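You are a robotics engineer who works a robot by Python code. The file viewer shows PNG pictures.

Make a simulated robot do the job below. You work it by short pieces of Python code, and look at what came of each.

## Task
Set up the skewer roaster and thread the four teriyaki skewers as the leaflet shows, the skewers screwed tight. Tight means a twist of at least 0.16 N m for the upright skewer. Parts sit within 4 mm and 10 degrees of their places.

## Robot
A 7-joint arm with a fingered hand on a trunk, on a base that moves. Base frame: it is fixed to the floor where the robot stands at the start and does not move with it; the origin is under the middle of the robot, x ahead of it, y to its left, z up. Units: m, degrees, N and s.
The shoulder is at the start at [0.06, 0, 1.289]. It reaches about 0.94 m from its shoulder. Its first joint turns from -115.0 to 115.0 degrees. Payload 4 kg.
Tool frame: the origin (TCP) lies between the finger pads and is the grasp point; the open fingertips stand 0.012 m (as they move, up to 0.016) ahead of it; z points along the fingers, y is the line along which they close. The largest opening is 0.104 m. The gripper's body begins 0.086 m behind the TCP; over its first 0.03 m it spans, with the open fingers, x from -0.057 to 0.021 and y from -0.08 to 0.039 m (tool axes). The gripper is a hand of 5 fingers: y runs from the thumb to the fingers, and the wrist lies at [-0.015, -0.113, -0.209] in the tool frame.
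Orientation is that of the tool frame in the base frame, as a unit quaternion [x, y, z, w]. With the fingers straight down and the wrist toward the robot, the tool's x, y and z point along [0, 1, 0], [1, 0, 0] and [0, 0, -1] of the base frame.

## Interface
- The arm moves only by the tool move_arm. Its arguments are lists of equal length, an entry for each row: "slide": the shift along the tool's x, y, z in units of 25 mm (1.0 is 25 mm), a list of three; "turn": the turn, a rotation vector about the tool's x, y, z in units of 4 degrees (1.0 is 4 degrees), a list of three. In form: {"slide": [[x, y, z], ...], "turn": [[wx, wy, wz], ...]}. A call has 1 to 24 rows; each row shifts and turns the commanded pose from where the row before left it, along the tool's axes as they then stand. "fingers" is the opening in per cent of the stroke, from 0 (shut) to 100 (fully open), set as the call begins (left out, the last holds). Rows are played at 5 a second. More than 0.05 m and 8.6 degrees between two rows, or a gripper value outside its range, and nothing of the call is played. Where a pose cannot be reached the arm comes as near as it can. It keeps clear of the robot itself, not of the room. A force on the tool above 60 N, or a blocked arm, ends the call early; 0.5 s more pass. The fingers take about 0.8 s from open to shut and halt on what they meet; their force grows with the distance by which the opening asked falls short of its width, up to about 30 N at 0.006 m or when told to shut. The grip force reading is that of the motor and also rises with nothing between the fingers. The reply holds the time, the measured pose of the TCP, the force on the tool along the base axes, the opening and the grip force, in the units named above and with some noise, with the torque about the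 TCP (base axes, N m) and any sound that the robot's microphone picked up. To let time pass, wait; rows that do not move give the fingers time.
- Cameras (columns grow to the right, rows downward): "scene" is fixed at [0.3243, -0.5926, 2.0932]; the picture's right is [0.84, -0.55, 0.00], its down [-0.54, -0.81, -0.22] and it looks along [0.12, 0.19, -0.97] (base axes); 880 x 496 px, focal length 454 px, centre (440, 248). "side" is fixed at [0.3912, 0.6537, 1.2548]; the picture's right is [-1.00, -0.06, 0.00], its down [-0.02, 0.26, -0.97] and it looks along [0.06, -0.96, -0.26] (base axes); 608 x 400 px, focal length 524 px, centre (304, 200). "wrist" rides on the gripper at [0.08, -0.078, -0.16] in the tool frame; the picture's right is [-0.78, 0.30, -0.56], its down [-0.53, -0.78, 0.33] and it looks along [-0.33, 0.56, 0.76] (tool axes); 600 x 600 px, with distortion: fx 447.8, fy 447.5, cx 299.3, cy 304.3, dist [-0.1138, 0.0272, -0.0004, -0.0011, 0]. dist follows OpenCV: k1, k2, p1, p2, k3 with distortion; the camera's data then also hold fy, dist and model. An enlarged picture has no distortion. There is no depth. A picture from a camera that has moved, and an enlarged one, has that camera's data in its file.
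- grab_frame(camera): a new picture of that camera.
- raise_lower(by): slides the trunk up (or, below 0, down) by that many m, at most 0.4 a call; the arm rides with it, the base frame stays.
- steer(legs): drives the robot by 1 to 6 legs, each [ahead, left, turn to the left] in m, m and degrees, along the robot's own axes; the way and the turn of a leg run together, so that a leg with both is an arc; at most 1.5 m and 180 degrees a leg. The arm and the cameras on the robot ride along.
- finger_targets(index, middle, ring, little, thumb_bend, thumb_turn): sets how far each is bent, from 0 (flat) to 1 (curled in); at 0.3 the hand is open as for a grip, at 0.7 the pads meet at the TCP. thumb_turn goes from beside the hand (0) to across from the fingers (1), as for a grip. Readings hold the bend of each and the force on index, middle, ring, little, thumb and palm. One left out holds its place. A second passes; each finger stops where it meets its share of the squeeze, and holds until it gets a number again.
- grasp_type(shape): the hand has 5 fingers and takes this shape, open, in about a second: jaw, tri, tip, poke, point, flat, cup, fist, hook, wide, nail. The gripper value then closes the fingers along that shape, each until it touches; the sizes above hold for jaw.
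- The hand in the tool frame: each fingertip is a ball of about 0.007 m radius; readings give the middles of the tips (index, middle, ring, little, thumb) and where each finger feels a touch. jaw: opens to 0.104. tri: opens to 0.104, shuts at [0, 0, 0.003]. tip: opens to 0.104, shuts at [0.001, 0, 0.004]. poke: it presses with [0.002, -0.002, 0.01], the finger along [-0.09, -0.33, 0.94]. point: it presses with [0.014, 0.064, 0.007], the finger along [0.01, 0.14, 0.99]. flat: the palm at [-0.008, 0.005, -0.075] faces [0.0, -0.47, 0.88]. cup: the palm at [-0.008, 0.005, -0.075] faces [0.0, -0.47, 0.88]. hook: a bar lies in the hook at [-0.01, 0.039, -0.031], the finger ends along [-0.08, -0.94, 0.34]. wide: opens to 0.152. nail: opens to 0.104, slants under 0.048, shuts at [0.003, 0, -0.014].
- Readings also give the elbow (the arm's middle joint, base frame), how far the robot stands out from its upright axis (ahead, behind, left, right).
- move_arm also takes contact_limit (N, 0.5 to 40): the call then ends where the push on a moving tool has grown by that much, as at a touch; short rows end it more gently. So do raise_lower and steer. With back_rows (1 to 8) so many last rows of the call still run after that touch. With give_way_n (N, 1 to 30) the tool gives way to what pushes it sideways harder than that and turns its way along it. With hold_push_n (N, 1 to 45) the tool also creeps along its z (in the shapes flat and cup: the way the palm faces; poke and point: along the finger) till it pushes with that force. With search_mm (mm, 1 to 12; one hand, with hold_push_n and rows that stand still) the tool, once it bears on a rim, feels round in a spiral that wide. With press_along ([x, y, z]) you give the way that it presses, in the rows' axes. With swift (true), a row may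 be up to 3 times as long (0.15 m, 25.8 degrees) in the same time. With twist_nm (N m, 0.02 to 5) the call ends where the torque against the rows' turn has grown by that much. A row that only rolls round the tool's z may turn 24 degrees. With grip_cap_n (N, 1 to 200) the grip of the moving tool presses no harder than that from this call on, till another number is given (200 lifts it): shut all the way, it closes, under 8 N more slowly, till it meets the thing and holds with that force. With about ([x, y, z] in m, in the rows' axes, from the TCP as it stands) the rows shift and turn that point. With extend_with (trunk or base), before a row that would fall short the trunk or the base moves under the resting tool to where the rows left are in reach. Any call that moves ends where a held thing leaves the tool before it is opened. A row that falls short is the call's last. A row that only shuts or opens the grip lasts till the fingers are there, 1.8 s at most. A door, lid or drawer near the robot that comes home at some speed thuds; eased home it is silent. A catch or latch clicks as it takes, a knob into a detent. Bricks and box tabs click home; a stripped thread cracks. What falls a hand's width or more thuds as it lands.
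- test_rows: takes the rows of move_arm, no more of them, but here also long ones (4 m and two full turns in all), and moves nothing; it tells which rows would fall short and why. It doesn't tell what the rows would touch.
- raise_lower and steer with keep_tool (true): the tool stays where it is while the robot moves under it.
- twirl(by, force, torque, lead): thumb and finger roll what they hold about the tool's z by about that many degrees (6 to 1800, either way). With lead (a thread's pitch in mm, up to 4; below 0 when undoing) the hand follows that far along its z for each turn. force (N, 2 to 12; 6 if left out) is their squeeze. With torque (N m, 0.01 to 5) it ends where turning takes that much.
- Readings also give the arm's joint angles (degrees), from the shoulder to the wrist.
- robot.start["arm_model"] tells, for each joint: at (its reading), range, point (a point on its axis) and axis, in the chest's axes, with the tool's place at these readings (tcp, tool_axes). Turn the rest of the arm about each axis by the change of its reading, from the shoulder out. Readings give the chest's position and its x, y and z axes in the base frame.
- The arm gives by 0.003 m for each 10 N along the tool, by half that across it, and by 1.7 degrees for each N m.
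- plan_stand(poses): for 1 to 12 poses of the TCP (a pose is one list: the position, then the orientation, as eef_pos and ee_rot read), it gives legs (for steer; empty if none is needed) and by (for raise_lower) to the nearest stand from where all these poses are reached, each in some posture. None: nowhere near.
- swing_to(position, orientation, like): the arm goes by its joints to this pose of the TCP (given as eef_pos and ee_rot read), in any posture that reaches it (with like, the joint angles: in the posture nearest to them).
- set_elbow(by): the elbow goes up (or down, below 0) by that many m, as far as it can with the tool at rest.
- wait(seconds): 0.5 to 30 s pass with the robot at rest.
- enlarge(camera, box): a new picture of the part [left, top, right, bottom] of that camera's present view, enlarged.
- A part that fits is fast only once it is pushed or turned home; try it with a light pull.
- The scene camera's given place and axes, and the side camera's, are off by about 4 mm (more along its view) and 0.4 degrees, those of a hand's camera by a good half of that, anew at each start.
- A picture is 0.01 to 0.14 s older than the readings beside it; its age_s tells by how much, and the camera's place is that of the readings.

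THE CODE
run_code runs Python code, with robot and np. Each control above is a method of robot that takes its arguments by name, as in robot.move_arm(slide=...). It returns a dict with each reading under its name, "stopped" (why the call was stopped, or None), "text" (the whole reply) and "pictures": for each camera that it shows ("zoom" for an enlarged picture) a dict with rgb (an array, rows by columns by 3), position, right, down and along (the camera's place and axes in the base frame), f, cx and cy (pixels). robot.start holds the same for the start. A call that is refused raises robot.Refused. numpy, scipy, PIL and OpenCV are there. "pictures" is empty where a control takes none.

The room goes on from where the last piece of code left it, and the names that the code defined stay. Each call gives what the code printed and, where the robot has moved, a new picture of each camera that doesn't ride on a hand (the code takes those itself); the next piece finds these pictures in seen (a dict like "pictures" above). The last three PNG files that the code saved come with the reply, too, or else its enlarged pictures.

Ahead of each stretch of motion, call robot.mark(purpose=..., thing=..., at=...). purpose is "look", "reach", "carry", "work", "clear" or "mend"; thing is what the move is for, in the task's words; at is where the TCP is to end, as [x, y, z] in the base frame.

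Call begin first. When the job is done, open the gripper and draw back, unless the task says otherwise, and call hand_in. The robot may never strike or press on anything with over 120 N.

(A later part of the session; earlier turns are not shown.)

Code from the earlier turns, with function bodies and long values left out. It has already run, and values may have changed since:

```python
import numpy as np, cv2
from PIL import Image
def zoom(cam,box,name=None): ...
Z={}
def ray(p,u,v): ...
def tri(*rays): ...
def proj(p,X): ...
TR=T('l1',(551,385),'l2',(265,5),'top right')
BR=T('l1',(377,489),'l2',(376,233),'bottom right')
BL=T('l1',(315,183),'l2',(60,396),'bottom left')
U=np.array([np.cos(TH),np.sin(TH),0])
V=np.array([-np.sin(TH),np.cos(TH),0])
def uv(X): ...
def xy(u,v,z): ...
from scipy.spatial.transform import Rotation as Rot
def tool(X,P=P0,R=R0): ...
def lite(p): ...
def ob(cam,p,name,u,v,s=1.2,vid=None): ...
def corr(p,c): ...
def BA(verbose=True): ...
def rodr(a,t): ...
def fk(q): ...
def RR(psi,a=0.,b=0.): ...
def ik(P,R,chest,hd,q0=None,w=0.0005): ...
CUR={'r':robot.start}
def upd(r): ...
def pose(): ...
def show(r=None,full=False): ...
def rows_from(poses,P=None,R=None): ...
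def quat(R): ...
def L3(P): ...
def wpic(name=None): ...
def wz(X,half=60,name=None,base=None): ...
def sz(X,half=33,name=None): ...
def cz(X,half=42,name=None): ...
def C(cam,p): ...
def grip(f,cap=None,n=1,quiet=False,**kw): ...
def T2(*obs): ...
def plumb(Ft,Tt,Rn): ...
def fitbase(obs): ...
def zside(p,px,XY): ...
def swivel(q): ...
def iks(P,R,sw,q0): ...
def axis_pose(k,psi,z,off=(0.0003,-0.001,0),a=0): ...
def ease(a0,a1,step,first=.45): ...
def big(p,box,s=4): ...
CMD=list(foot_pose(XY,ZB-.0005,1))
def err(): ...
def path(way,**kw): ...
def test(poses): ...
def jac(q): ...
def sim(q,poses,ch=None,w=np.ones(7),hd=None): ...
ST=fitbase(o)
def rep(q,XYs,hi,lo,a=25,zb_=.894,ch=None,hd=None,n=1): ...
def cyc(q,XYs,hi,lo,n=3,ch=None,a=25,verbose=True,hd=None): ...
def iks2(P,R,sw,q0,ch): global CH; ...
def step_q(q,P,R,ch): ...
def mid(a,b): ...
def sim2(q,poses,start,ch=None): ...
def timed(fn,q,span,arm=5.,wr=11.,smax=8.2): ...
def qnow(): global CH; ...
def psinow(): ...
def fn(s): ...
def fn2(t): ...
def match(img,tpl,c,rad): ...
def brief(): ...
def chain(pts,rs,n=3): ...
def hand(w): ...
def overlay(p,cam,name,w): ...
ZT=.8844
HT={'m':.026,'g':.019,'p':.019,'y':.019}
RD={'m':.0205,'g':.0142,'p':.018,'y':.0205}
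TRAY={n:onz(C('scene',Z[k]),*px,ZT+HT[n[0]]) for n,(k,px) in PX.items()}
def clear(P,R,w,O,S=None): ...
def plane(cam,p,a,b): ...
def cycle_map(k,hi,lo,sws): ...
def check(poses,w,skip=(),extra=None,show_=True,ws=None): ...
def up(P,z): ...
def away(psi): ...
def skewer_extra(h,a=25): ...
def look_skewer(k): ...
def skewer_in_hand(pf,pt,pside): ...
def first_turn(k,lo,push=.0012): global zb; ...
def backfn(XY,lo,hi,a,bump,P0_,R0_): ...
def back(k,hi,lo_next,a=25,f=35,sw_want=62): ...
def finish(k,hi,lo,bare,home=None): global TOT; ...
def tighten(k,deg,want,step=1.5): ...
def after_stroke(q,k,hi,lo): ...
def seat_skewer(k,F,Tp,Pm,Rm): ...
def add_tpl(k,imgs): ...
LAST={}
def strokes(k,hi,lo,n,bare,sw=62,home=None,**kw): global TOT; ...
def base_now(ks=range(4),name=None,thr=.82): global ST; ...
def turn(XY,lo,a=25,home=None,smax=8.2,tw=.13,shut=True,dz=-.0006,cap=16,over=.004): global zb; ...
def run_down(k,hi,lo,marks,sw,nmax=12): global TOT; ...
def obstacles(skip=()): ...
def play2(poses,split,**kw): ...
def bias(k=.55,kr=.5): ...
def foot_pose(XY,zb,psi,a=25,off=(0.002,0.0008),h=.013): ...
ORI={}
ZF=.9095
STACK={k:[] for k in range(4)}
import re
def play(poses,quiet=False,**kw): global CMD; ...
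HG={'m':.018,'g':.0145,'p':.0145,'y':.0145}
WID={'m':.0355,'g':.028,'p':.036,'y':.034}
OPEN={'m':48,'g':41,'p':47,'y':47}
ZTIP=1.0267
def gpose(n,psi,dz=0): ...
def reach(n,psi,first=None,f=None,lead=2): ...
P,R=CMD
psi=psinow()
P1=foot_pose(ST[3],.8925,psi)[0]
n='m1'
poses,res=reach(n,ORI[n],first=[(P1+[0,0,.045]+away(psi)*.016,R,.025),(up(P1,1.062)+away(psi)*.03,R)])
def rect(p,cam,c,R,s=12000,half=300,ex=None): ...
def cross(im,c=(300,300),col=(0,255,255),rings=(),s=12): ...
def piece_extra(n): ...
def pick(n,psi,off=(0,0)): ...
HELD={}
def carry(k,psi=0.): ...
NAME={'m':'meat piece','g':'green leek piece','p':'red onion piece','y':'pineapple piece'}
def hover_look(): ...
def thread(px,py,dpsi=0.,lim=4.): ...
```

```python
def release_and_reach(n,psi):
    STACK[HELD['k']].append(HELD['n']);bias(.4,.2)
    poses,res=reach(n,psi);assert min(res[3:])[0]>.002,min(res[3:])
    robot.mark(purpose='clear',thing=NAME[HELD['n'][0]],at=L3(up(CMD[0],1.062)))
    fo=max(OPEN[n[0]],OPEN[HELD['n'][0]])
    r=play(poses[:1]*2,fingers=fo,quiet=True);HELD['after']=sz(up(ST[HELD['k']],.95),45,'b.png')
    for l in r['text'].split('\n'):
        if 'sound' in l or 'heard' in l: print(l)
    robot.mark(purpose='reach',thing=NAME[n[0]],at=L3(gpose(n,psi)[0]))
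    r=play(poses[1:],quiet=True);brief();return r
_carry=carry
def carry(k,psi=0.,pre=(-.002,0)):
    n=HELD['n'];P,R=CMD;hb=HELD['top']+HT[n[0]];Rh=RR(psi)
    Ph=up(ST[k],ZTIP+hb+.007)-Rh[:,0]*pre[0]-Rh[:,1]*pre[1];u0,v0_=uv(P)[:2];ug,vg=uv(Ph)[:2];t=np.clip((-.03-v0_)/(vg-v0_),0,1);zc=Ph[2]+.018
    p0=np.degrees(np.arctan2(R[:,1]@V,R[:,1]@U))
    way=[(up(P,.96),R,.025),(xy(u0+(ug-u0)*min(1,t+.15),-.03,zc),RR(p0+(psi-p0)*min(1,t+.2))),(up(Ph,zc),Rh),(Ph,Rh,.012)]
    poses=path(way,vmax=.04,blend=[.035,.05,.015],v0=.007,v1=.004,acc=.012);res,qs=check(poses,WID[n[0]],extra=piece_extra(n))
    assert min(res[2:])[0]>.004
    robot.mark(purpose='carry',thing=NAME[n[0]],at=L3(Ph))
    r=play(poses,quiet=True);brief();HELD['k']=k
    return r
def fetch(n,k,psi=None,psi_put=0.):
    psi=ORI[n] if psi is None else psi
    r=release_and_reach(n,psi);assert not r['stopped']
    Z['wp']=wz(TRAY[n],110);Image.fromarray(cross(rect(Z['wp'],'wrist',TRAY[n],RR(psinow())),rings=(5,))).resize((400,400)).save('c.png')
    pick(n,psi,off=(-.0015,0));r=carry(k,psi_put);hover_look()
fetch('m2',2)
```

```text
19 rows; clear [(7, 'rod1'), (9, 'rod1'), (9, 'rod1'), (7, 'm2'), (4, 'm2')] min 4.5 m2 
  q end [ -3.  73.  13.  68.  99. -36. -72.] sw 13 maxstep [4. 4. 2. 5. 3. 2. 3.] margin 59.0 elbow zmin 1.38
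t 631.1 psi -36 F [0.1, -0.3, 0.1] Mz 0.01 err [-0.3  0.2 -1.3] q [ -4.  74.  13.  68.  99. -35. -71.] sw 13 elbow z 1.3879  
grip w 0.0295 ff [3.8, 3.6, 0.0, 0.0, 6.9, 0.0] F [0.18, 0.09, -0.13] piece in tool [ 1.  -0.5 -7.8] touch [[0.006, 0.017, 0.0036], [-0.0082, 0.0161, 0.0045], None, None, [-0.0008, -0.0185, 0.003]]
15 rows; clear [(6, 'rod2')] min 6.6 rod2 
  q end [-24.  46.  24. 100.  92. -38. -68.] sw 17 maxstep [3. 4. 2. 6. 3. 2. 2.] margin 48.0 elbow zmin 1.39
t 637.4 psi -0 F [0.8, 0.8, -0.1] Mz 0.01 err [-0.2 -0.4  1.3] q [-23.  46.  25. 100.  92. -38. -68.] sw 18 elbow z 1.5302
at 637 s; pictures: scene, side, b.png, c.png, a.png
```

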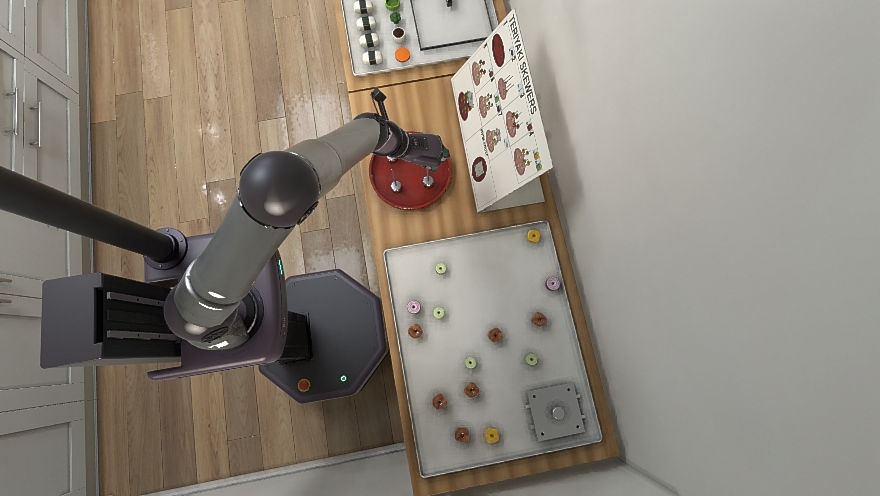

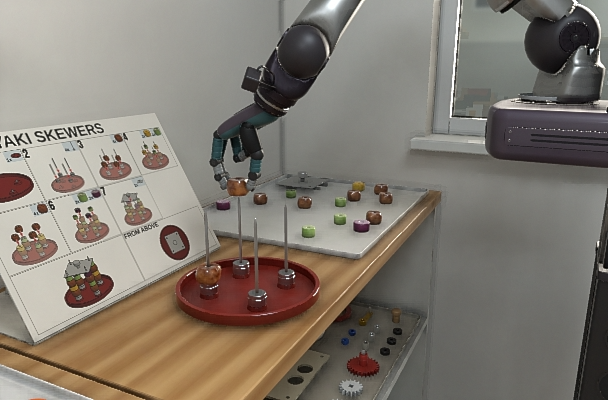

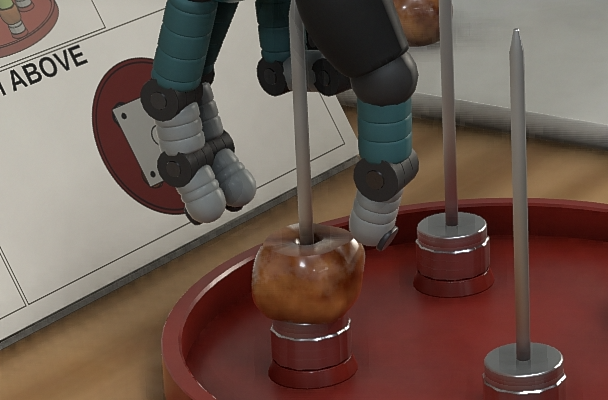

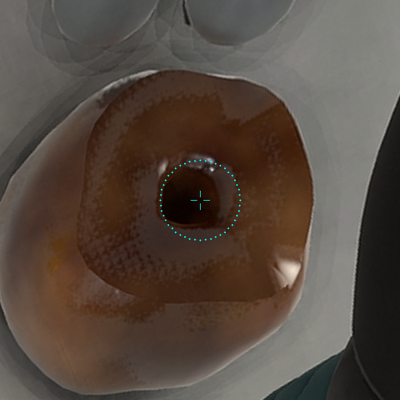

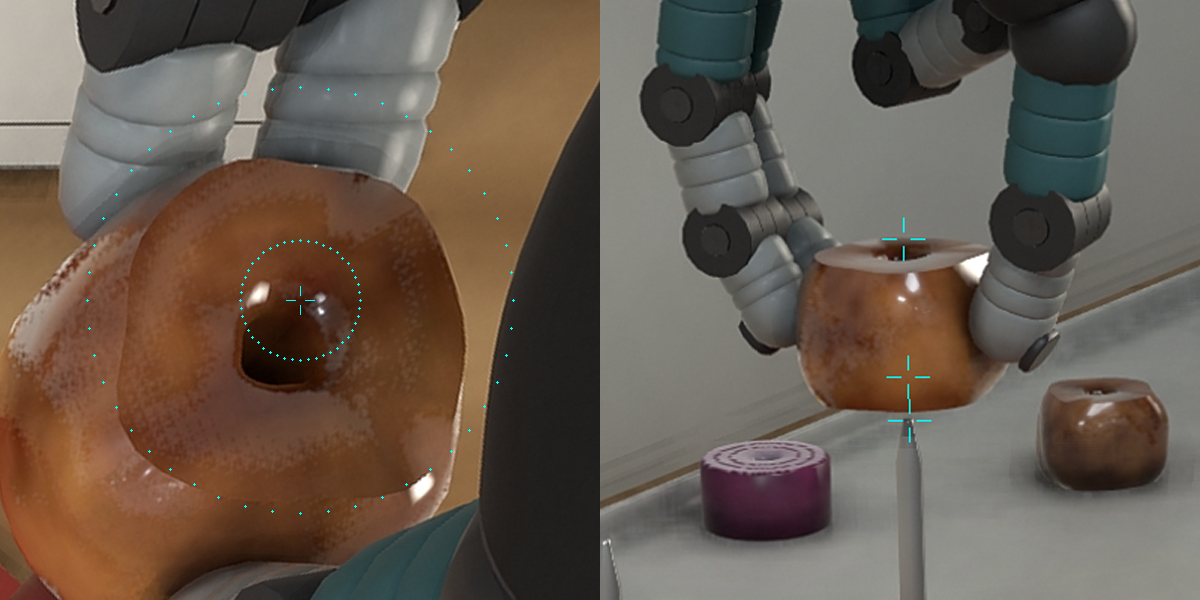

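```python
def locate(px,py,sx,sy):
    c=HELD['c'];Rv=RR(psinow());X=c-(px-300)/12000*Rv[:,0]-(py-300)/12000*Rv[:,1]
    o=C('wrist',Z['wf'])['position'];d=(X-o)/np.linalg.norm(X-o)
    H,e=tri((o,d),ray(C('side',Z['hs']),(sx-600+.5)/1.5-.5+104,(sy+.5)/1.5-.5))
    print('hole - rod uvz',np.round(uv(H-c)*1000,1),'miss',round(e[0]*2000,1),'in tool',np.round(tool(H,HELD['Ph'],HELD['Rh'])*1000,1))
    HELD['top']=HELD['Ph'][2]-H[2];d=H-c
    return 300-12000*(d@Rv[:,0]),300-12000*(d@Rv[:,1])
r=thread(*locate(292,332,905,254))
assert not r['stopped'] or pose()[0][2]<.97
fetch('m3',0)
```

```text
hole - rod uvz [-0.6 -0.6 -2.9] miss 1.2 in tool [-2.1 -0.4 -4.9]
t 640.3 psi -0 F [-1.6, -3.5, -1.4] Mz 0.06 err [1.2 0.1 0. ] q [-24.  49.  24.  99.  88. -38. -64.] sw 18 elbow z 1.512 stopped in row 11: the force on the tool changed by as much as was asked; the commanded pose now lies on the row's line, as far along as the tool got 
bottom above its place 95.6 mm [3.1, 4.1, 0.1, 0.0, 6.7, 0.0] d [-0.6 -0.6 -0. ]
Traceback (most recent call last):
  File "code104", line 10, in <module>
    assert not r['stopped'] or pose()[0][2]<.97
           ^^^^^^^^^^^^^^^^^^^^^^^^^^^^^^^^^^^^
AssertionError
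at 640 s; pictures: scene, side
```

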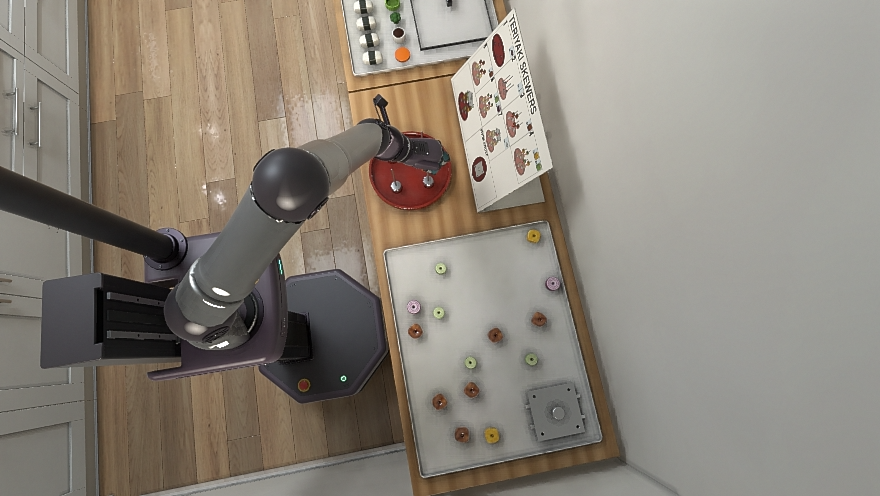

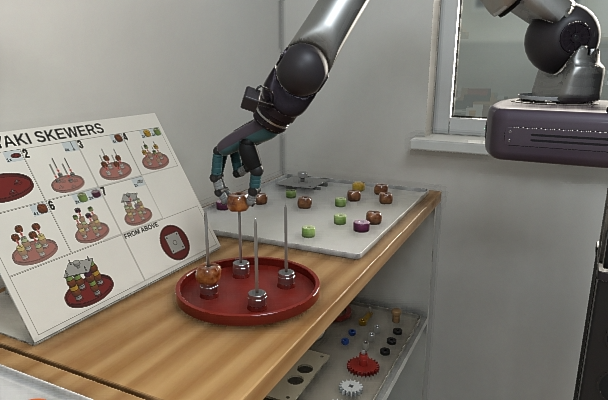

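```python
show(full=True)
Z['hs']=sz(pose()[0]+[0,0,-.0],33,'a.png');Z['wf']=wz(pose()[0]+[0,0,.0],120,'b.png')
```

```text
t 640.3 P [ 0.552  -0.1914  1.0262] psi -0.1 tilt [0.1 0.2] F [-1.6, -3.5, -1.4] M [-0.04, 0.01, 0.06] w 0.0283 g 7.8 ff [3.1, 4.1, 0.1, 0.0, 6.7, 0.0] q [-24.4, 49.4, 23.6, 99.0, 87.8, -37.6, -64.3] STOP stopped in row 11: the force on the tool changed by as much as was asked; the commanded pose now lies on the row's line, as far along as the tool got
time_s: 640.3
eef_pos: [0.552, -0.1914, 1.0262]
ee_rot: [0.839, 0.544, 0.001, -0.002]
ft_force: [-1.6, -3.5, -1.4]
moment: [-0.04, 0.01, 0.06]
width: 0.0283
gripper_force: 7.8
shape: tri
bend: [0.59, 0.59, 1.0, 1.0, 0.58, 1.0]
finger forces: [3.1, 4.1, 0.1, 0.0, 6.7, 0.0]
fingertips: [[0.0089, 0.0194, 0.0033], [-0.009, 0.0208, 0.0046], [-0.0251, -0.0049, -0.0652], [-0.0369, -0.0059, -0.069], [-0.0004, -0.0235, 0.0028]]
touch: [[0.0064, 0.0162, 0.0045], [-0.0077, 0.0167, 0.003], -, -, [-0.0017, -0.0193, 0.0026]]
joint angles: [-24.4, 49.4, 23.6, 99.0, 87.8, -37.6, -64.3]
elbow: [0.2763, -0.2991, 1.512]
joints allow a turn about the tool's z of: [310.0, -220.0]
trunk travel left (down, up): [-0.865, 0.125]
robot x, y, heading: [-0.0429, -0.2768, -24.1]
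stands out: [0.568, 0.276, 0.363, 0.276]
chest position: [-0.0426, -0.2755, 1.2846]
chest axes: [[0.9122, -0.4098, -0.0016], [0.4098, 0.9122, -0.0012], [0.002, 0.0005, 1.0]]
stopped in row 11: the force on the tool changed by as much as was asked; the commanded pose now lies on the row's line, as far along as the tool got
at 640 s; pictures: a.png, b.png
```

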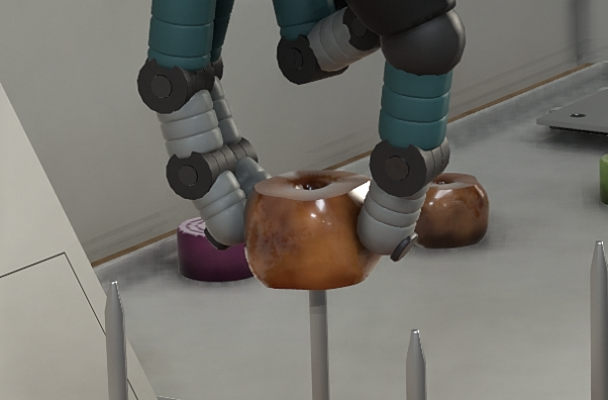

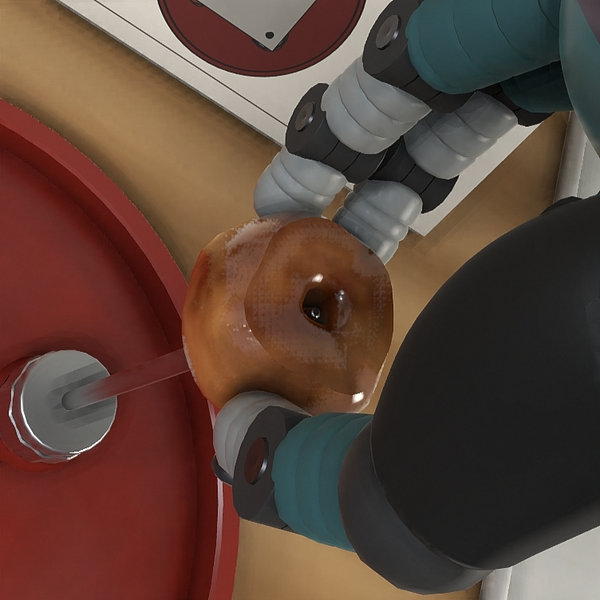

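```python
def zend_now():
    n,k=HELD['n'],HELD['k'];hb=HELD['top']+HT[n[0]];zs=ZF+sum(HT[m[0]] for m in STACK[k])
    return max(zs+hb+.0008,ZTIP-.075),hb,zs
def go_on(lim=5.5):
    for it in range(3):
        r=CUR['r'];zend,hb,zs=zend_now();P=pose()[0]
        if not r['stopped'] or P[2]<zend+.004: break
        f=np.array(r['ft_force']);
        if P[2]-hb>ZTIP-.009: print('not entered');return False
        Pc=CMD[0]+np.array([f[0],f[1],0])*.00035;zs_=np.linspace(Pc[2],zend,int(np.ceil((Pc[2]-zend)/.007))+1)[1:]
        r=play([(up(Pc,Pc[2]-.002),CMD[1])]+[(up(Pc,z),CMD[1]) for z in zs_],contact_limit=lim,quiet=True);brief()
    zend,hb,zs=zend_now();print('bottom above its place %.1f mm'%((pose()[0][2]-hb-zs)*1000))
    return pose()[0][2]<zend+.005
assert go_on()
fetch('m3',0)
```

```text
t 643.9 psi -0 F [-0.8, -4.2, 0.6] Mz -0.01 err [1.3 0.1 0.6] q [-27.  59.  20.  96.  76. -37. -52.] sw 18 elbow z 1.4629  
bottom above its place 21.7 mm
19 rows; clear [(7, 'rod2'), (12, 'rod2'), (13, 'rod2'), (7, 'm3'), (4, 'm3')] min 4.5 m3 
  q end [ 66.  69.  35. 120. -31.  -9. -55.] sw 38 maxstep [12.  4.  4.  7. 18.  6.  9.] margin 21.0 elbow zmin 1.41
t 650.6 psi 33 F [-0.2, -0.6, -0.9] Mz -0.01 err [-1.2 -1.2 -2. ] q [ 66.  69.  35. 120. -31.  -9. -55.] sw 38 elbow z 1.4098  
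grip w 0.0299 ff [4.1, 4.1, 0.0, 0.1, 7.3, 0.1] F [0.06, -0.07, 0.19] piece in tool [ 0.5 -1.1 -7.9] touch [[0.0064, 0.017, 0.0039], [-0.0069, 0.016, 0.0048], None, None, [-0.0003, -0.0189, 0.0033]]
19 rows; clear [(14, 'rod0'), (6, 'rod0')] min 6.5 rod0 
  q end [-33.  50.  34.  97.  94. -53. -61.] sw 26 maxstep [10.  5.  2.  6. 15.  7.  5.] margin 15.0 elbow zmin 1.42
t 658.1 psi 0 F [-0.2, -0.4, -1.3] Mz 0.04 err [ 0.9 -0.9  1.5] q [-33.  50.  35.  97.  93. -53. -62.] sw 26 elbow z 1.5082
at 658 s; pictures: scene, side, b.png, c.png, a.png
```

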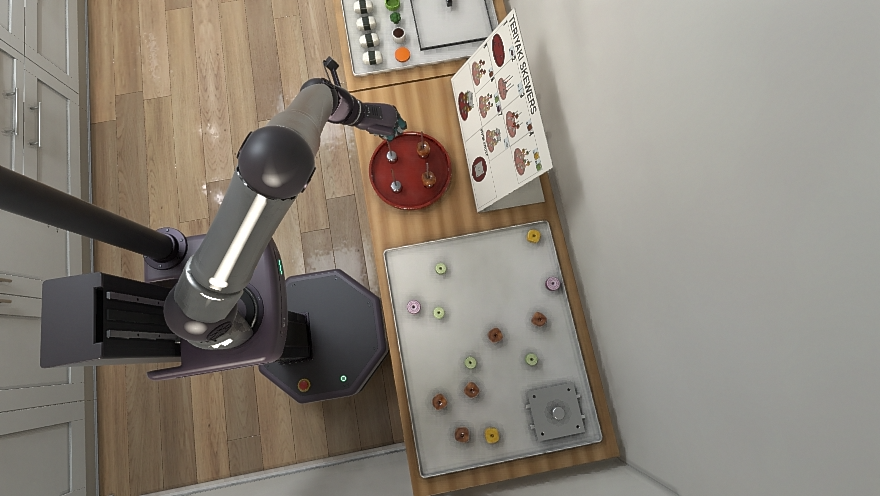

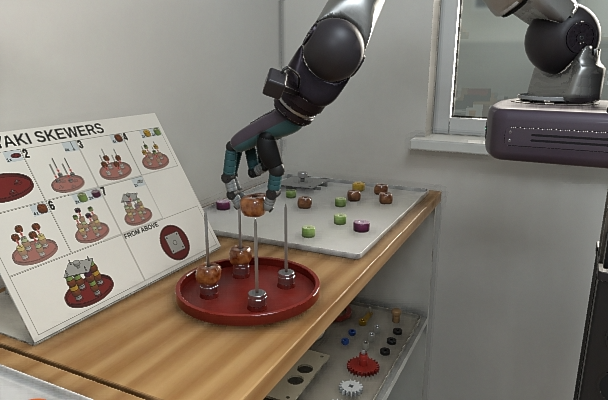

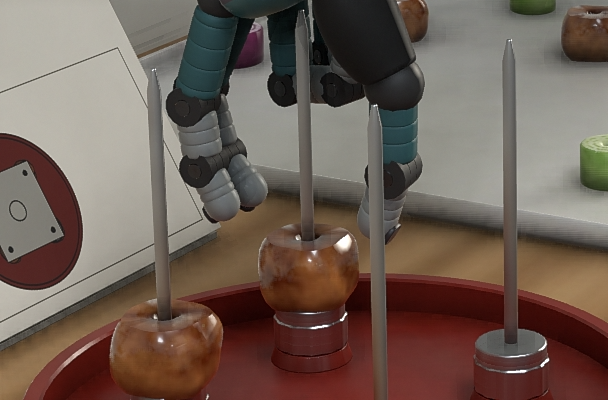

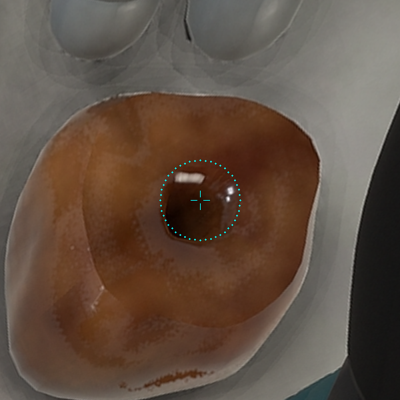

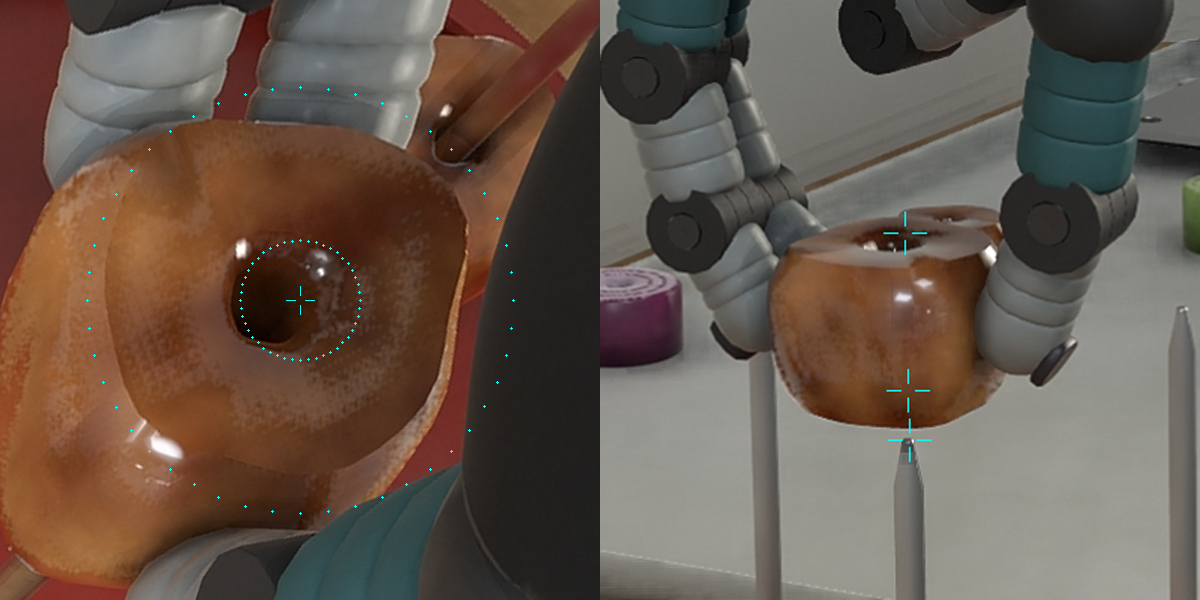

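```python
def put(px,py,sx,sy,dpsi=0.):
    a,b=locate(px,py,sx,sy);r=thread(a-8,b,dpsi,lim=5.5);assert go_on()
put(285,293,890,241)
fetch('m4',3)
```

```text
hole - rod uvz [ 1.7  0.7 -1.4] miss 0.9 in tool [-0.5  0.9 -6.5]
t 663.6 psi -0 F [0.0, -3.7, 0.9] Mz -0.02 err [0.5 1.8 2.1] q [-37.  63.  29.  94.  82. -51. -50.] sw 26 elbow z 1.4468  
bottom above its place 24.3 mm [4.0, 5.5, 0.0, 0.1, 6.5, 0.1] d [1.7 1.3 0. ]
bottom above its place 24.3 mm
22 rows; clear [(6, 'rod0'), (13, 'rod0'), (13, 'rod0'), (7, 'm4'), (4, 'm4')] min 4.5 m4 
  q end [ 45.  73.  33.  85.   7.   6. -70.] sw 34 maxstep [ 8.  4.  2.  6. 11.  6.  4.] margin 33.0 elbow zmin 1.39
t 670.4 psi 22 F [0.2, -0.8, 0.5] Mz 0.03 err [ 1.5  0.3 -0.6] q [ 45.  73.  33.  85.   6.   6. -68.] sw 34 elbow z 1.3882  
grip w 0.0312 ff [3.9, 3.8, 0.1, 0.1, 7.4, 0.0] F [-0.25, -0.21, 0.04] piece in tool [ 1.3  1.7 -8.7] touch [[0.0057, 0.0174, 0.0032], [-0.007, 0.0169, 0.004], None, None, [-0.0014, -0.0183, 0.003]]
19 rows; clear [(14, 'rod3'), (5, 'rod3')] min 5.7 rod3 
  q end [-23.  43.  35. 112.  86. -47. -54.] sw 23 maxstep [ 7.  4.  2.  7. 10.  6.  3.] margin 27.0 elbow zmin 1.39
t 677.7 psi 0 F [0.6, 0.4, -0.5] Mz 0.01 err [-1.9  0.2 -0.4] q [-21.  44.  37. 112.  85. -49. -55.] sw 25 elbow z 1.5374
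at 678 s; pictures: scene, side, b.png, c.png, a.png
```

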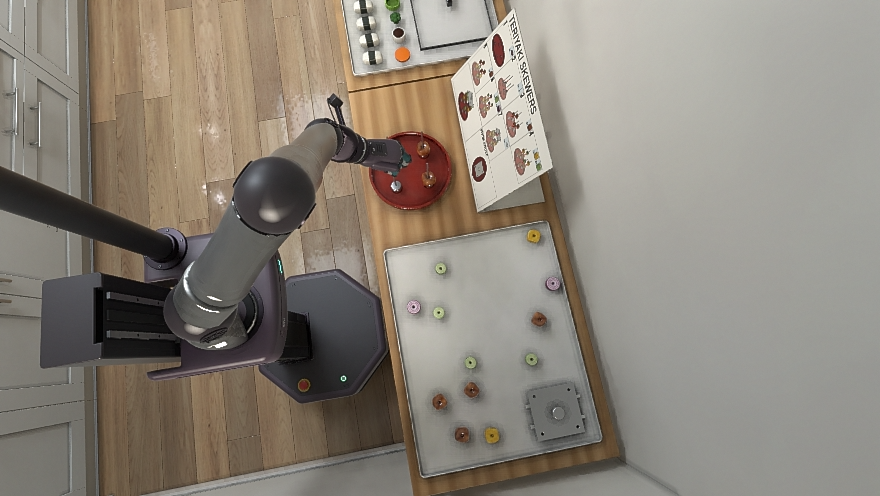

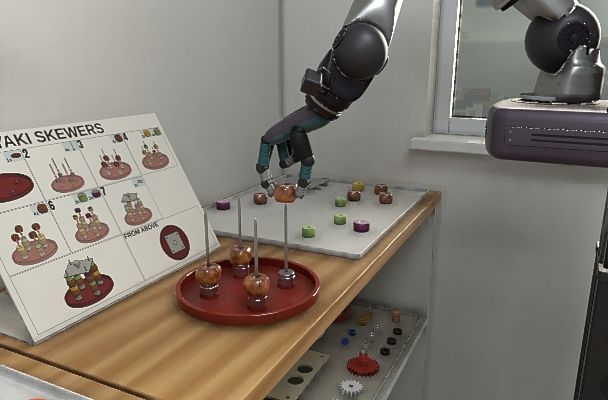

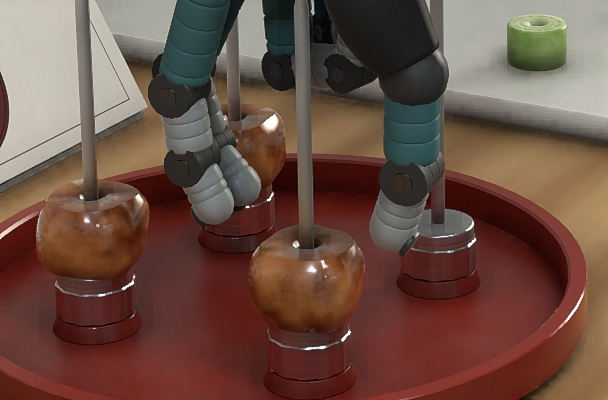

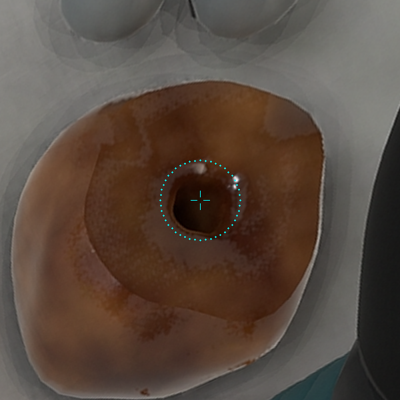

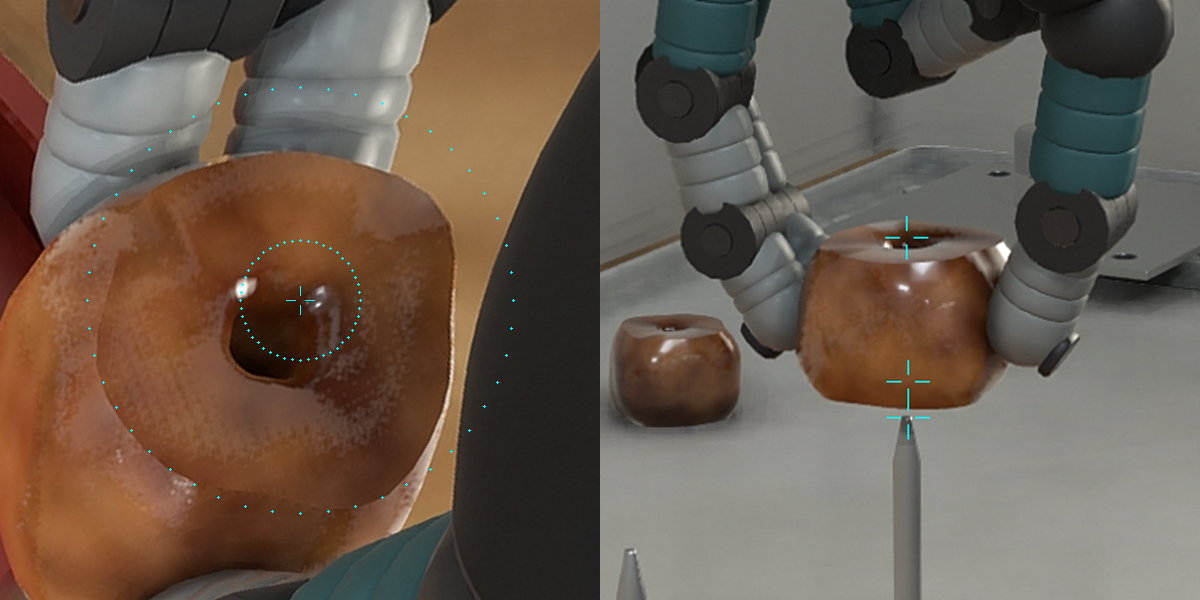

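```python
r=put(282,325,914,241)
print(STACK,HELD)
print(TRAY)
print(OPEN,HG,WID,HT)
import inspect
```

```text
hole - rod uvz [-2.2  1.4 -0. ] miss 0.2 in tool [-0.8 -0.4 -8.7]
t 683.1 psi 0 F [0.4, 0.7, -0.8] Mz 0.0 err [-0.7 -0.6  2.6] q [-25.  59.  31. 109.  69. -49. -41.] sw 27 elbow z 1.4659  
bottom above its place 28.9 mm [4.0, 3.5, 0.1, 0.0, 7.2, 0.1] d [-2.2  2.1  0. ]
bottom above its place 28.9 mm
{0: ['m3'], 1: ['m1'], 2: ['m2'], 3: []} {'n': 'm4', 'top': np.float64(-0.00866539127646715), 'c0': array([ 0.0013,  0.0017, -0.0087]), 'psi': np.float64(22.595571676805385), 'k': 3, 'c': array([ 0.467 , -0.1565,  1.0593]), 'Ph': array([ 0.4662, -0.1537,  1.0506]), 'Rh': array([[ 0.3989,  0.917 , -0.0083],
       [ 0.917 , -0.3989,  0.0017],
       [-0.0017, -0.0083, -1.    ]]), 'after': {'position': array([0.3912, 0.6537, 1.2548]), 'right': array([-0.9982, -0.0606,  0.    ]), 'down': array([-0.0158,  0.2607, -0.9653]), 'along': array([ 0.0585, -0.9635, -0.2611]), 'f': 2326.5, 'cx': 517.3, 'cy': -97.8, 'age_s': 0.022, 'rgb': array([[[200, 197, 186],
        [200, 197, 186],
        [199, 196, 185],
        ...,
        [172, 172, 161],
        [174, 173, 163],
        [175, 175, 165]],

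       [[200, 197, 186],
        [200, 196, 185],
        [201, 198, 186],
        ...,
        [172, 171, 161],
        [174, 173, 163],
        [172, 171, 161]],

       [[201, 197, 186],
        [201, 197, 185],
        [201, 198, 185],
        ...,
        [172, 172, 163],
        [174, 172, 163],
        [172, 170, 162]],

       ...,

       [[ 81,  27,  16],
        [ 81,  27,  16],
        [ 81,  27,  16],
        ...,
        [157, 119,  79],
        [157, 119,  78],
        [159, 119,  78]],

       [[ 82,  28,  16],
        [ 82,  29,  17],
        [ 81,  28,  17],
        ...,
        [158, 119,  79],
        [161, 122,  80],
        [167, 127,  83]],

       [[ 80,  26,  14],
        [ 81,  28,  16],
        [ 79,  27,  15],
        ...,
        [162, 122,  82],
        [168, 128,  85],
        [175, 135,  91]]], shape=(400, 608, 3), dtype=uint8)}}
{'m5': array([ 0.581 , -0.6699,  0.9104]), 'm6': array([ 0.336 , -0.7184,  0.9104]), 'm7': array([ 0.2534, -0.6973,  0.9104]), 'm8': array([ 0.257 , -0.7922,  0.9104]), 'g1': array([ 0.4424, -0.4175,  0.9034]), 'g2': array([ 0.3743, -0.5117,  0.9034]), 'g3': array([ 0.3715, -0.6619,  0.9034]), 'g4': array([ 0.5066, -0.7411,  0.9034]), 'p1': array([ 0.3277, -0.4638,  0.9034]), 'p2': array([ 0.6681, -0.6144,  0.9034]), 'y1': array([ 0.7024, -0.4808,  0.9034]), 'y2': array([ 0.3178, -0.8341,  0.9034]), 'lid': array([ 0.483 , -0.8778,  0.9247])}
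{'m': 48, 'g': 41, 'p': 47, 'y': 47} {'m': 0.018, 'g': 0.0145, 'p': 0.0145, 'y': 0.0145} {'m': 0.0355, 'g': 0.028, 'p': 0.036, 'y': 0.034} {'m': 0.026, 'g': 0.019, 'p': 0.019, 'y': 0.019}
at 683 s; pictures: scene, side
```

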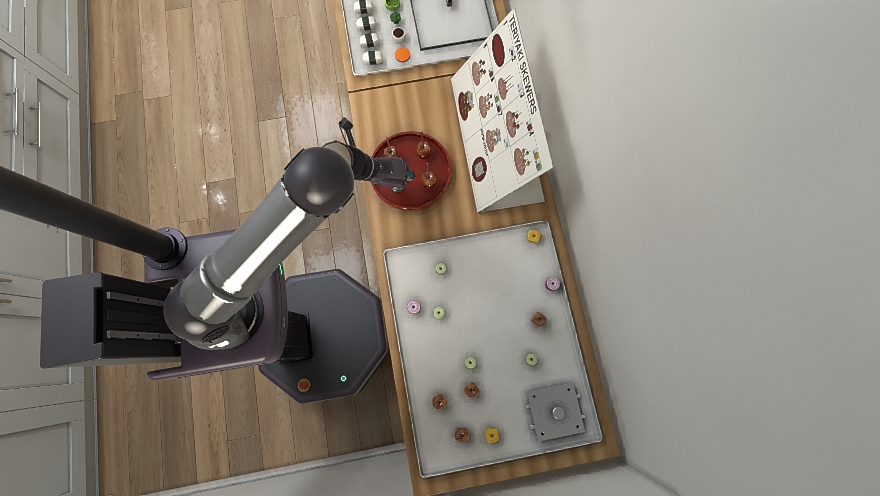

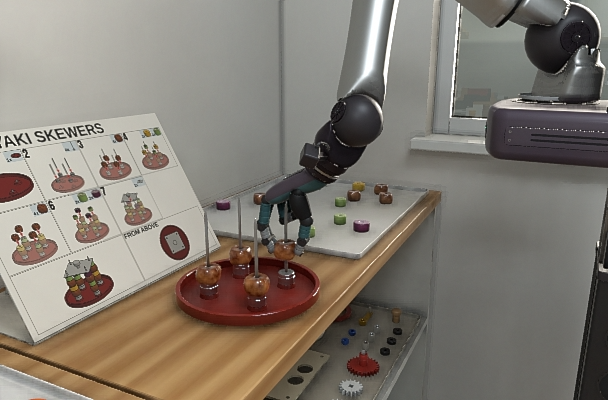

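```python
fetch('g1',1,psi=0.)
```

```text
16 rows; clear [(9, 'rod3'), (12, 'rod3'), (11, 'g1'), (7, 'g1')] min 7.1 g1 
  q end [ 14.  64.  25. 116.  25. -39. -36.] sw 25 maxstep [ 6.  4.  3.  4. 10.  4.  5.] margin 29.0 elbow zmin 1.44
t 688.3 psi 0 F [0.2, 0.4, 0.4] Mz 0.02 err [-0.6 -0.2 -0.5] q [ 14.  64.  25. 116.  26. -39. -37.] sw 25 elbow z 1.4382  
grip w 0.0192 ff [3.7, 2.2, 0.1, 0.0, 6.0, 0.0] F [-0.2, -0.02, 0.28] piece in tool [ 2.   0.6 -5. ] touch [[0.008, 0.0121, 0.0044], [-0.0052, 0.0105, 0.0044], None, None, [0.0012, -0.0142, 0.0034]]
16 rows; clear [(13, 'rod1'), (5, 'rod1')] min 5.7 rod1 
  q end [-29.  55.  31.  85.  97. -48. -75.] sw 25 maxstep [ 6.  4.  2.  6. 11.  4.  7.] margin 32.0 elbow zmin 1.44
t 696.0 psi -0 F [0.0, -0.3, -0.5] Mz 0.03 err [-0.9 -0.5 -1.9] q [-29.  55.  32.  85.  95. -49. -74.] sw 26 elbow z 1.4846
at 696 s; pictures: scene, side, b.png, c.png, a.png
```

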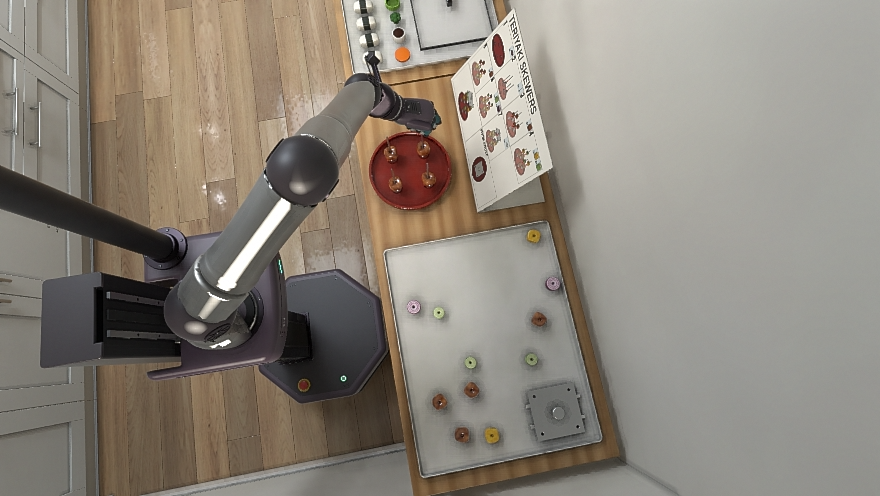

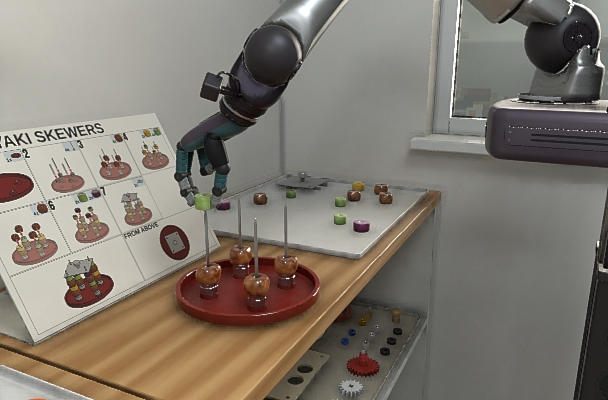

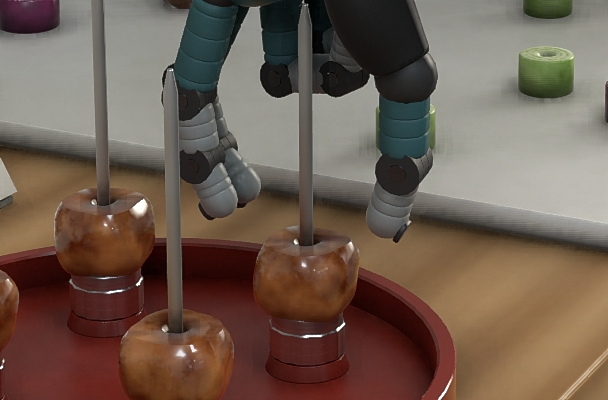

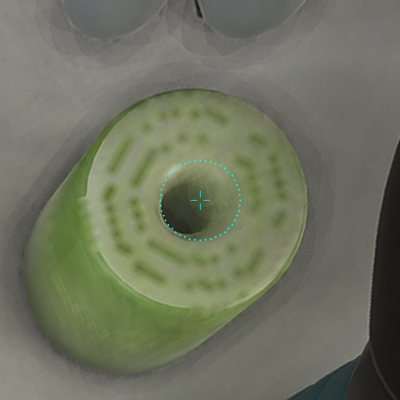

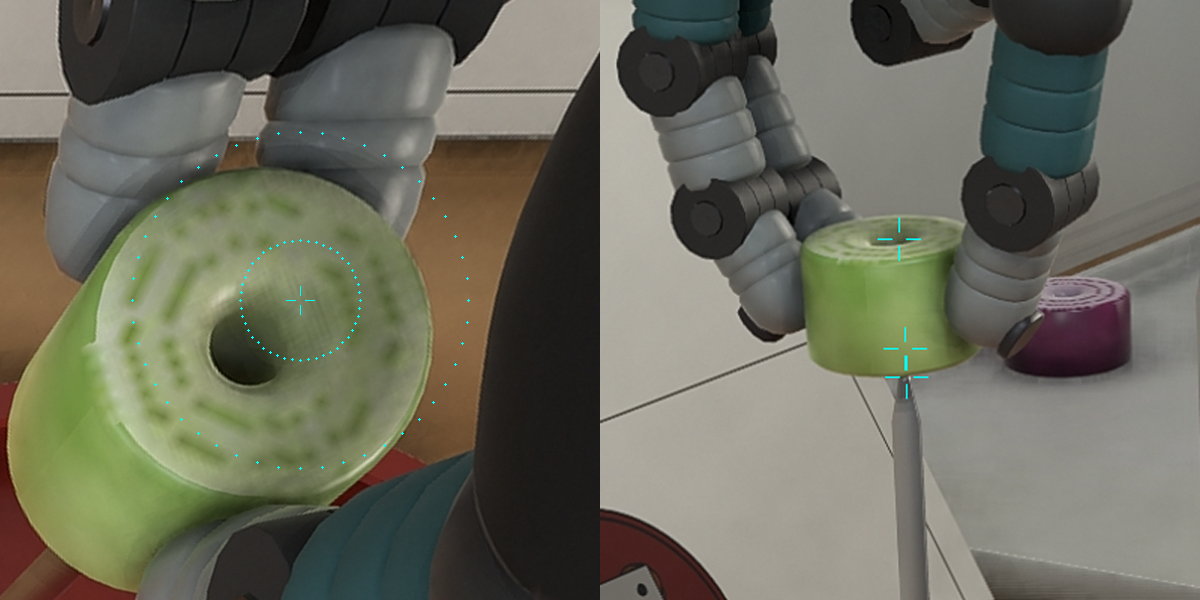

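```python
put(264,336,886,238)
r=CUR['r'];print(r['ft_force'])
poses,res=reach('y1',ORI['y1'])
print(uv(TRAY['y1']),uv(TRAY['p2']))
```

```text
hole - rod uvz [-2.6  4.4  1.4] miss 2.7 in tool [ 3.  -1.6 -6.4]
t 701.2 psi -0 F [-0.9, 2.2, 0.9] Mz 0.03 err [-0.9  1.6  1.7] q [-31.  66.  27.  82.  86. -45. -64.] sw 25 elbow z 1.4303  
bottom above its place 8.2 mm [4.8, 1.1, 0.1, 0.1, 7.7, 0.0] d [-2.6  5.1  0. ]
bottom above its place 8.2 mm
[-0.9, 2.2, 0.9]
19 rows; clear [(8, 'rod1'), (12, 'rod1'), (5, 'leaflet'), (9, 'leaflet'), (-1, 'leaflet'), (-10, 'leaflet'), (-16, 'leaflet')] min -16.8 leaflet 
  q end [ -5.  84.  23.  47. 102. -41. -91.] sw 24 maxstep [4. 5. 2. 7. 3. 2. 3.] margin 45.0 elbow zmin 1.32
[ 0.8372 -0.1541  0.9034] [ 0.8601 -0.2901  0.9034]
at 701 s; pictures: scene, side
```

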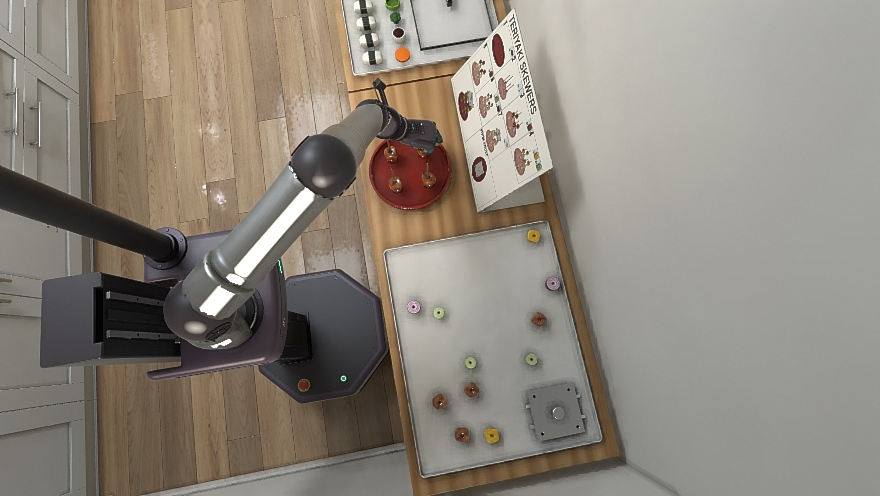

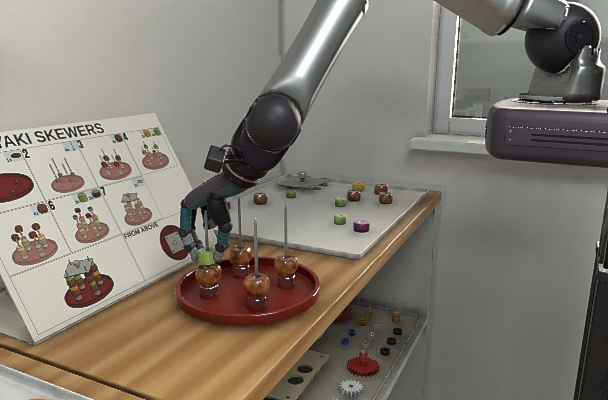

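```python
poses,res=reach('y1',ORI['y1']+90)
```

```text
19 rows; clear [(8, 'rod1'), (12, 'rod1'), (9, 'leaflet'), (-8, 'leafletside'), (-10, 'leafletside'), (10, 'leafletside'), (9, 'y1'), (1, 'trayrim')] min -10.2 leafletside 
  q end [  11.  103.   80.   24.  128.  -53. -244.] sw 83 maxstep [ 8. 10. 10. 12.  7.  9. 25.] margin -72.0 elbow zmin 1.21
at 701 s; pictures: none, as the robot has not moved
```

```python
print(uv(BR),uv(TR),uv(BL))
O=obstacles(('y1',))
for a in (0,10,14,18,22):
    for dz in (0,.03,.07):
        P=up(TRAY['y1'],ZT+HG['y']+dz+.0012);print(a,dz,clear(P,RR(ORI['y1'],a),.049,O),end=' | ')
    print()
zoom('scene',[500,205,580,265],'a.png')
```

```text
[ 0.7021 -0.0536  0.8858] [ 0.8512 -0.0548  1.148 ] [0.6982 0.3659 0.8875]
0 0 (np.float64(-0.01995045425442212), 'leaflet') | 0 0.03 (np.float64(-0.005237754451141177), 'leaflet') | 0 0.07 (np.float64(0.014516743508083067), 'leaflet') | 
10 0 (np.float64(0.0014712053911804523), 'leaflet') | 10 0.03 (np.float64(0.015366589507670787), 'leaflet') | 10 0.07 (np.float64(0.03461024077995342), 'leaflet') | 
14 0 (np.float64(0.007832476642203615), 'trayrim') | 14 0.03 (np.float64(0.02604199406624061), 'leaflet') | 14 0.07 (np.float64(0.04430065168393104), 'leaflet') | 
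18 0 (np.float64(0.007993176856620765), 'trayrim') | 18 0.03 (np.float64(0.029574015908484394), 'trayrim') | 18 0.07 (np.float64(0.04607879880205518), 'backwall') | 
22 0 (np.float64(0.008169226639091646), 'trayrim') | 22 0.03 (np.float64(0.02957602418875563), 'trayrim') | 22 0.07 (np.float64(0.047208588726281926), 'backwall') |
at 701 s; pictures: a.png
```

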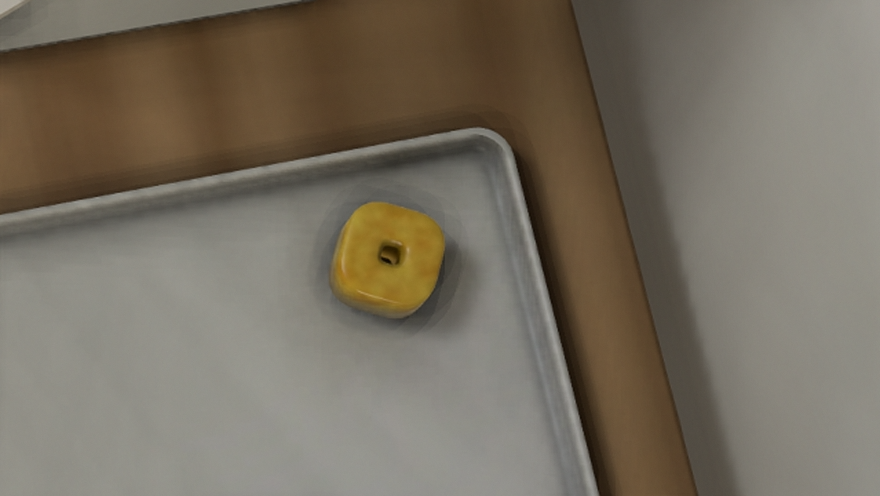

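```python
TILT={'y1':20.}
def gpose(n,psi,dz=0):
    a=TILT.get(n,0.);return up(TRAY[n],ZT+HG[n[0]]+dz+.0012*a/20)-RR(psi)[:,1]*.0005,RR(psi,a)
def reach(n,psi,via=None):
    P,R=CMD;Pg,Rg=gpose(n,psi,.007);u0,v0_=uv(P)[:2];ug,vg=uv(Pg)[:2];a=TILT.get(n,0.)
    t=np.clip((v0_+.02)/(v0_-vg),0,1);zu=max(1.062,P[2]+.02)
    md=via or VIA.get(n) or [(xy(u0+(ug-u0)*t*.8,-.02,1.062),RR(psi*t*.6,a*t*.6))]
    way=[(up(P,zu),R,.03)]+md+[(up(Pg,.965),Rg),(Pg,Rg,.02)]
    way2=path(way,blend=[.025]+[.06]*len(md)+[.04],v0=.01,v1=.006)
    poses=[tuple(CMD)]+way2
    res,qs=check(poses,OPEN[n[0]]*.00104)
    return poses,res
VIA={'y1':[(xy(.60,-.02,1.064),RR(-5,6)),(xy(.72,-.16,1.02),RR(-22,17))]}
poses,res=reach('y1',ORI['y1'])
print([(int(c*1000),n) for c,n in res])
def carry(k,psi=0.,pre=(-.002,0),dry=False):
    n=HELD['n'];P,R=CMD;hb=HELD['top']+HT[n[0]];a=TILT.get(n,0.);Rl=RR(psi);Rh=RR(psi,a)
    Ph=up(ST[k],ZTIP+hb+.007)-Rl[:,0]*pre[0]-Rl[:,1]*pre[1];u0,v0_=uv(P)[:2];ug,vg=uv(Ph)[:2];t=np.clip((-.03-v0_)/(vg-v0_),0,1);zc=Ph[2]+.018
    p0=np.degrees(np.arctan2(R[:,1]@V,R[:,1]@U))
    md=CVIA.get(n) or [(xy(u0+(ug-u0)*min(1,t+.15),-.03,zc),RR(p0+(psi-p0)*min(1,t+.2),a))]
    way=[(up(P,.96),R,.025)]+md+[(up(Ph,zc),Rh),(Ph,Rh,.012)]
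    poses=path(way,vmax=.04,blend=[.035]+[.05]*len(md)+[.015],v0=.007,v1=.004,acc=.012);res,qs=check(poses,WID[n[0]],extra=piece_extra(n))
    assert min(res[2:])[0]>.004
    if dry: return res
    robot.mark(purpose='carry',thing=NAME[n[0]],at=L3(Ph))
    r=play(poses,quiet=True);brief();HELD['k']=k
    return r
CVIA={'y1':[(xy(.70,-.15,1.03),RR(-15,20)),(xy(.60,-.03,1.068),RR(-3,20))]}
print([uv(s) for s in (ST.values() if isinstance(ST,dict) else ST)])
```

```text
20 rows; clear [(8, 'rod1'), (12, 'rod1'), (7, 'y1'), (3, 'y1')] min 4.0 y1 
  q end [ -0.  79.  17.  61.  80. -18. -54.] sw 18 maxstep [ 5.  6.  2. 10.  8.  5.  6.] margin 46.0 elbow zmin 1.35
[(8, 'rod1'), (12, 'rod1'), (18, 'rod1'), (19, 'rod1'), (21, 'rod1'), (34, 'rod1'), (33, 'rod2'), (29, 'rod2'), (46, 'rod2'), (75, 'rod2'), (84, 'leaflet'), (80, 'leaflet'), (82, 'leaflet'), (89, 'leaflet'), (70, 'y1'), (52, 'y1'), (37, 'y1'), (23, 'y1'), (7, 'y1'), (3, 'y1')]
[array([0.4907, 0.1367, 0.9013]), array([0.5807, 0.1366, 0.9013]), array([0.5803, 0.0466, 0.9012]), array([0.4903, 0.0467, 0.9013])]
at 701 s; pictures: none, as the robot has not moved
```

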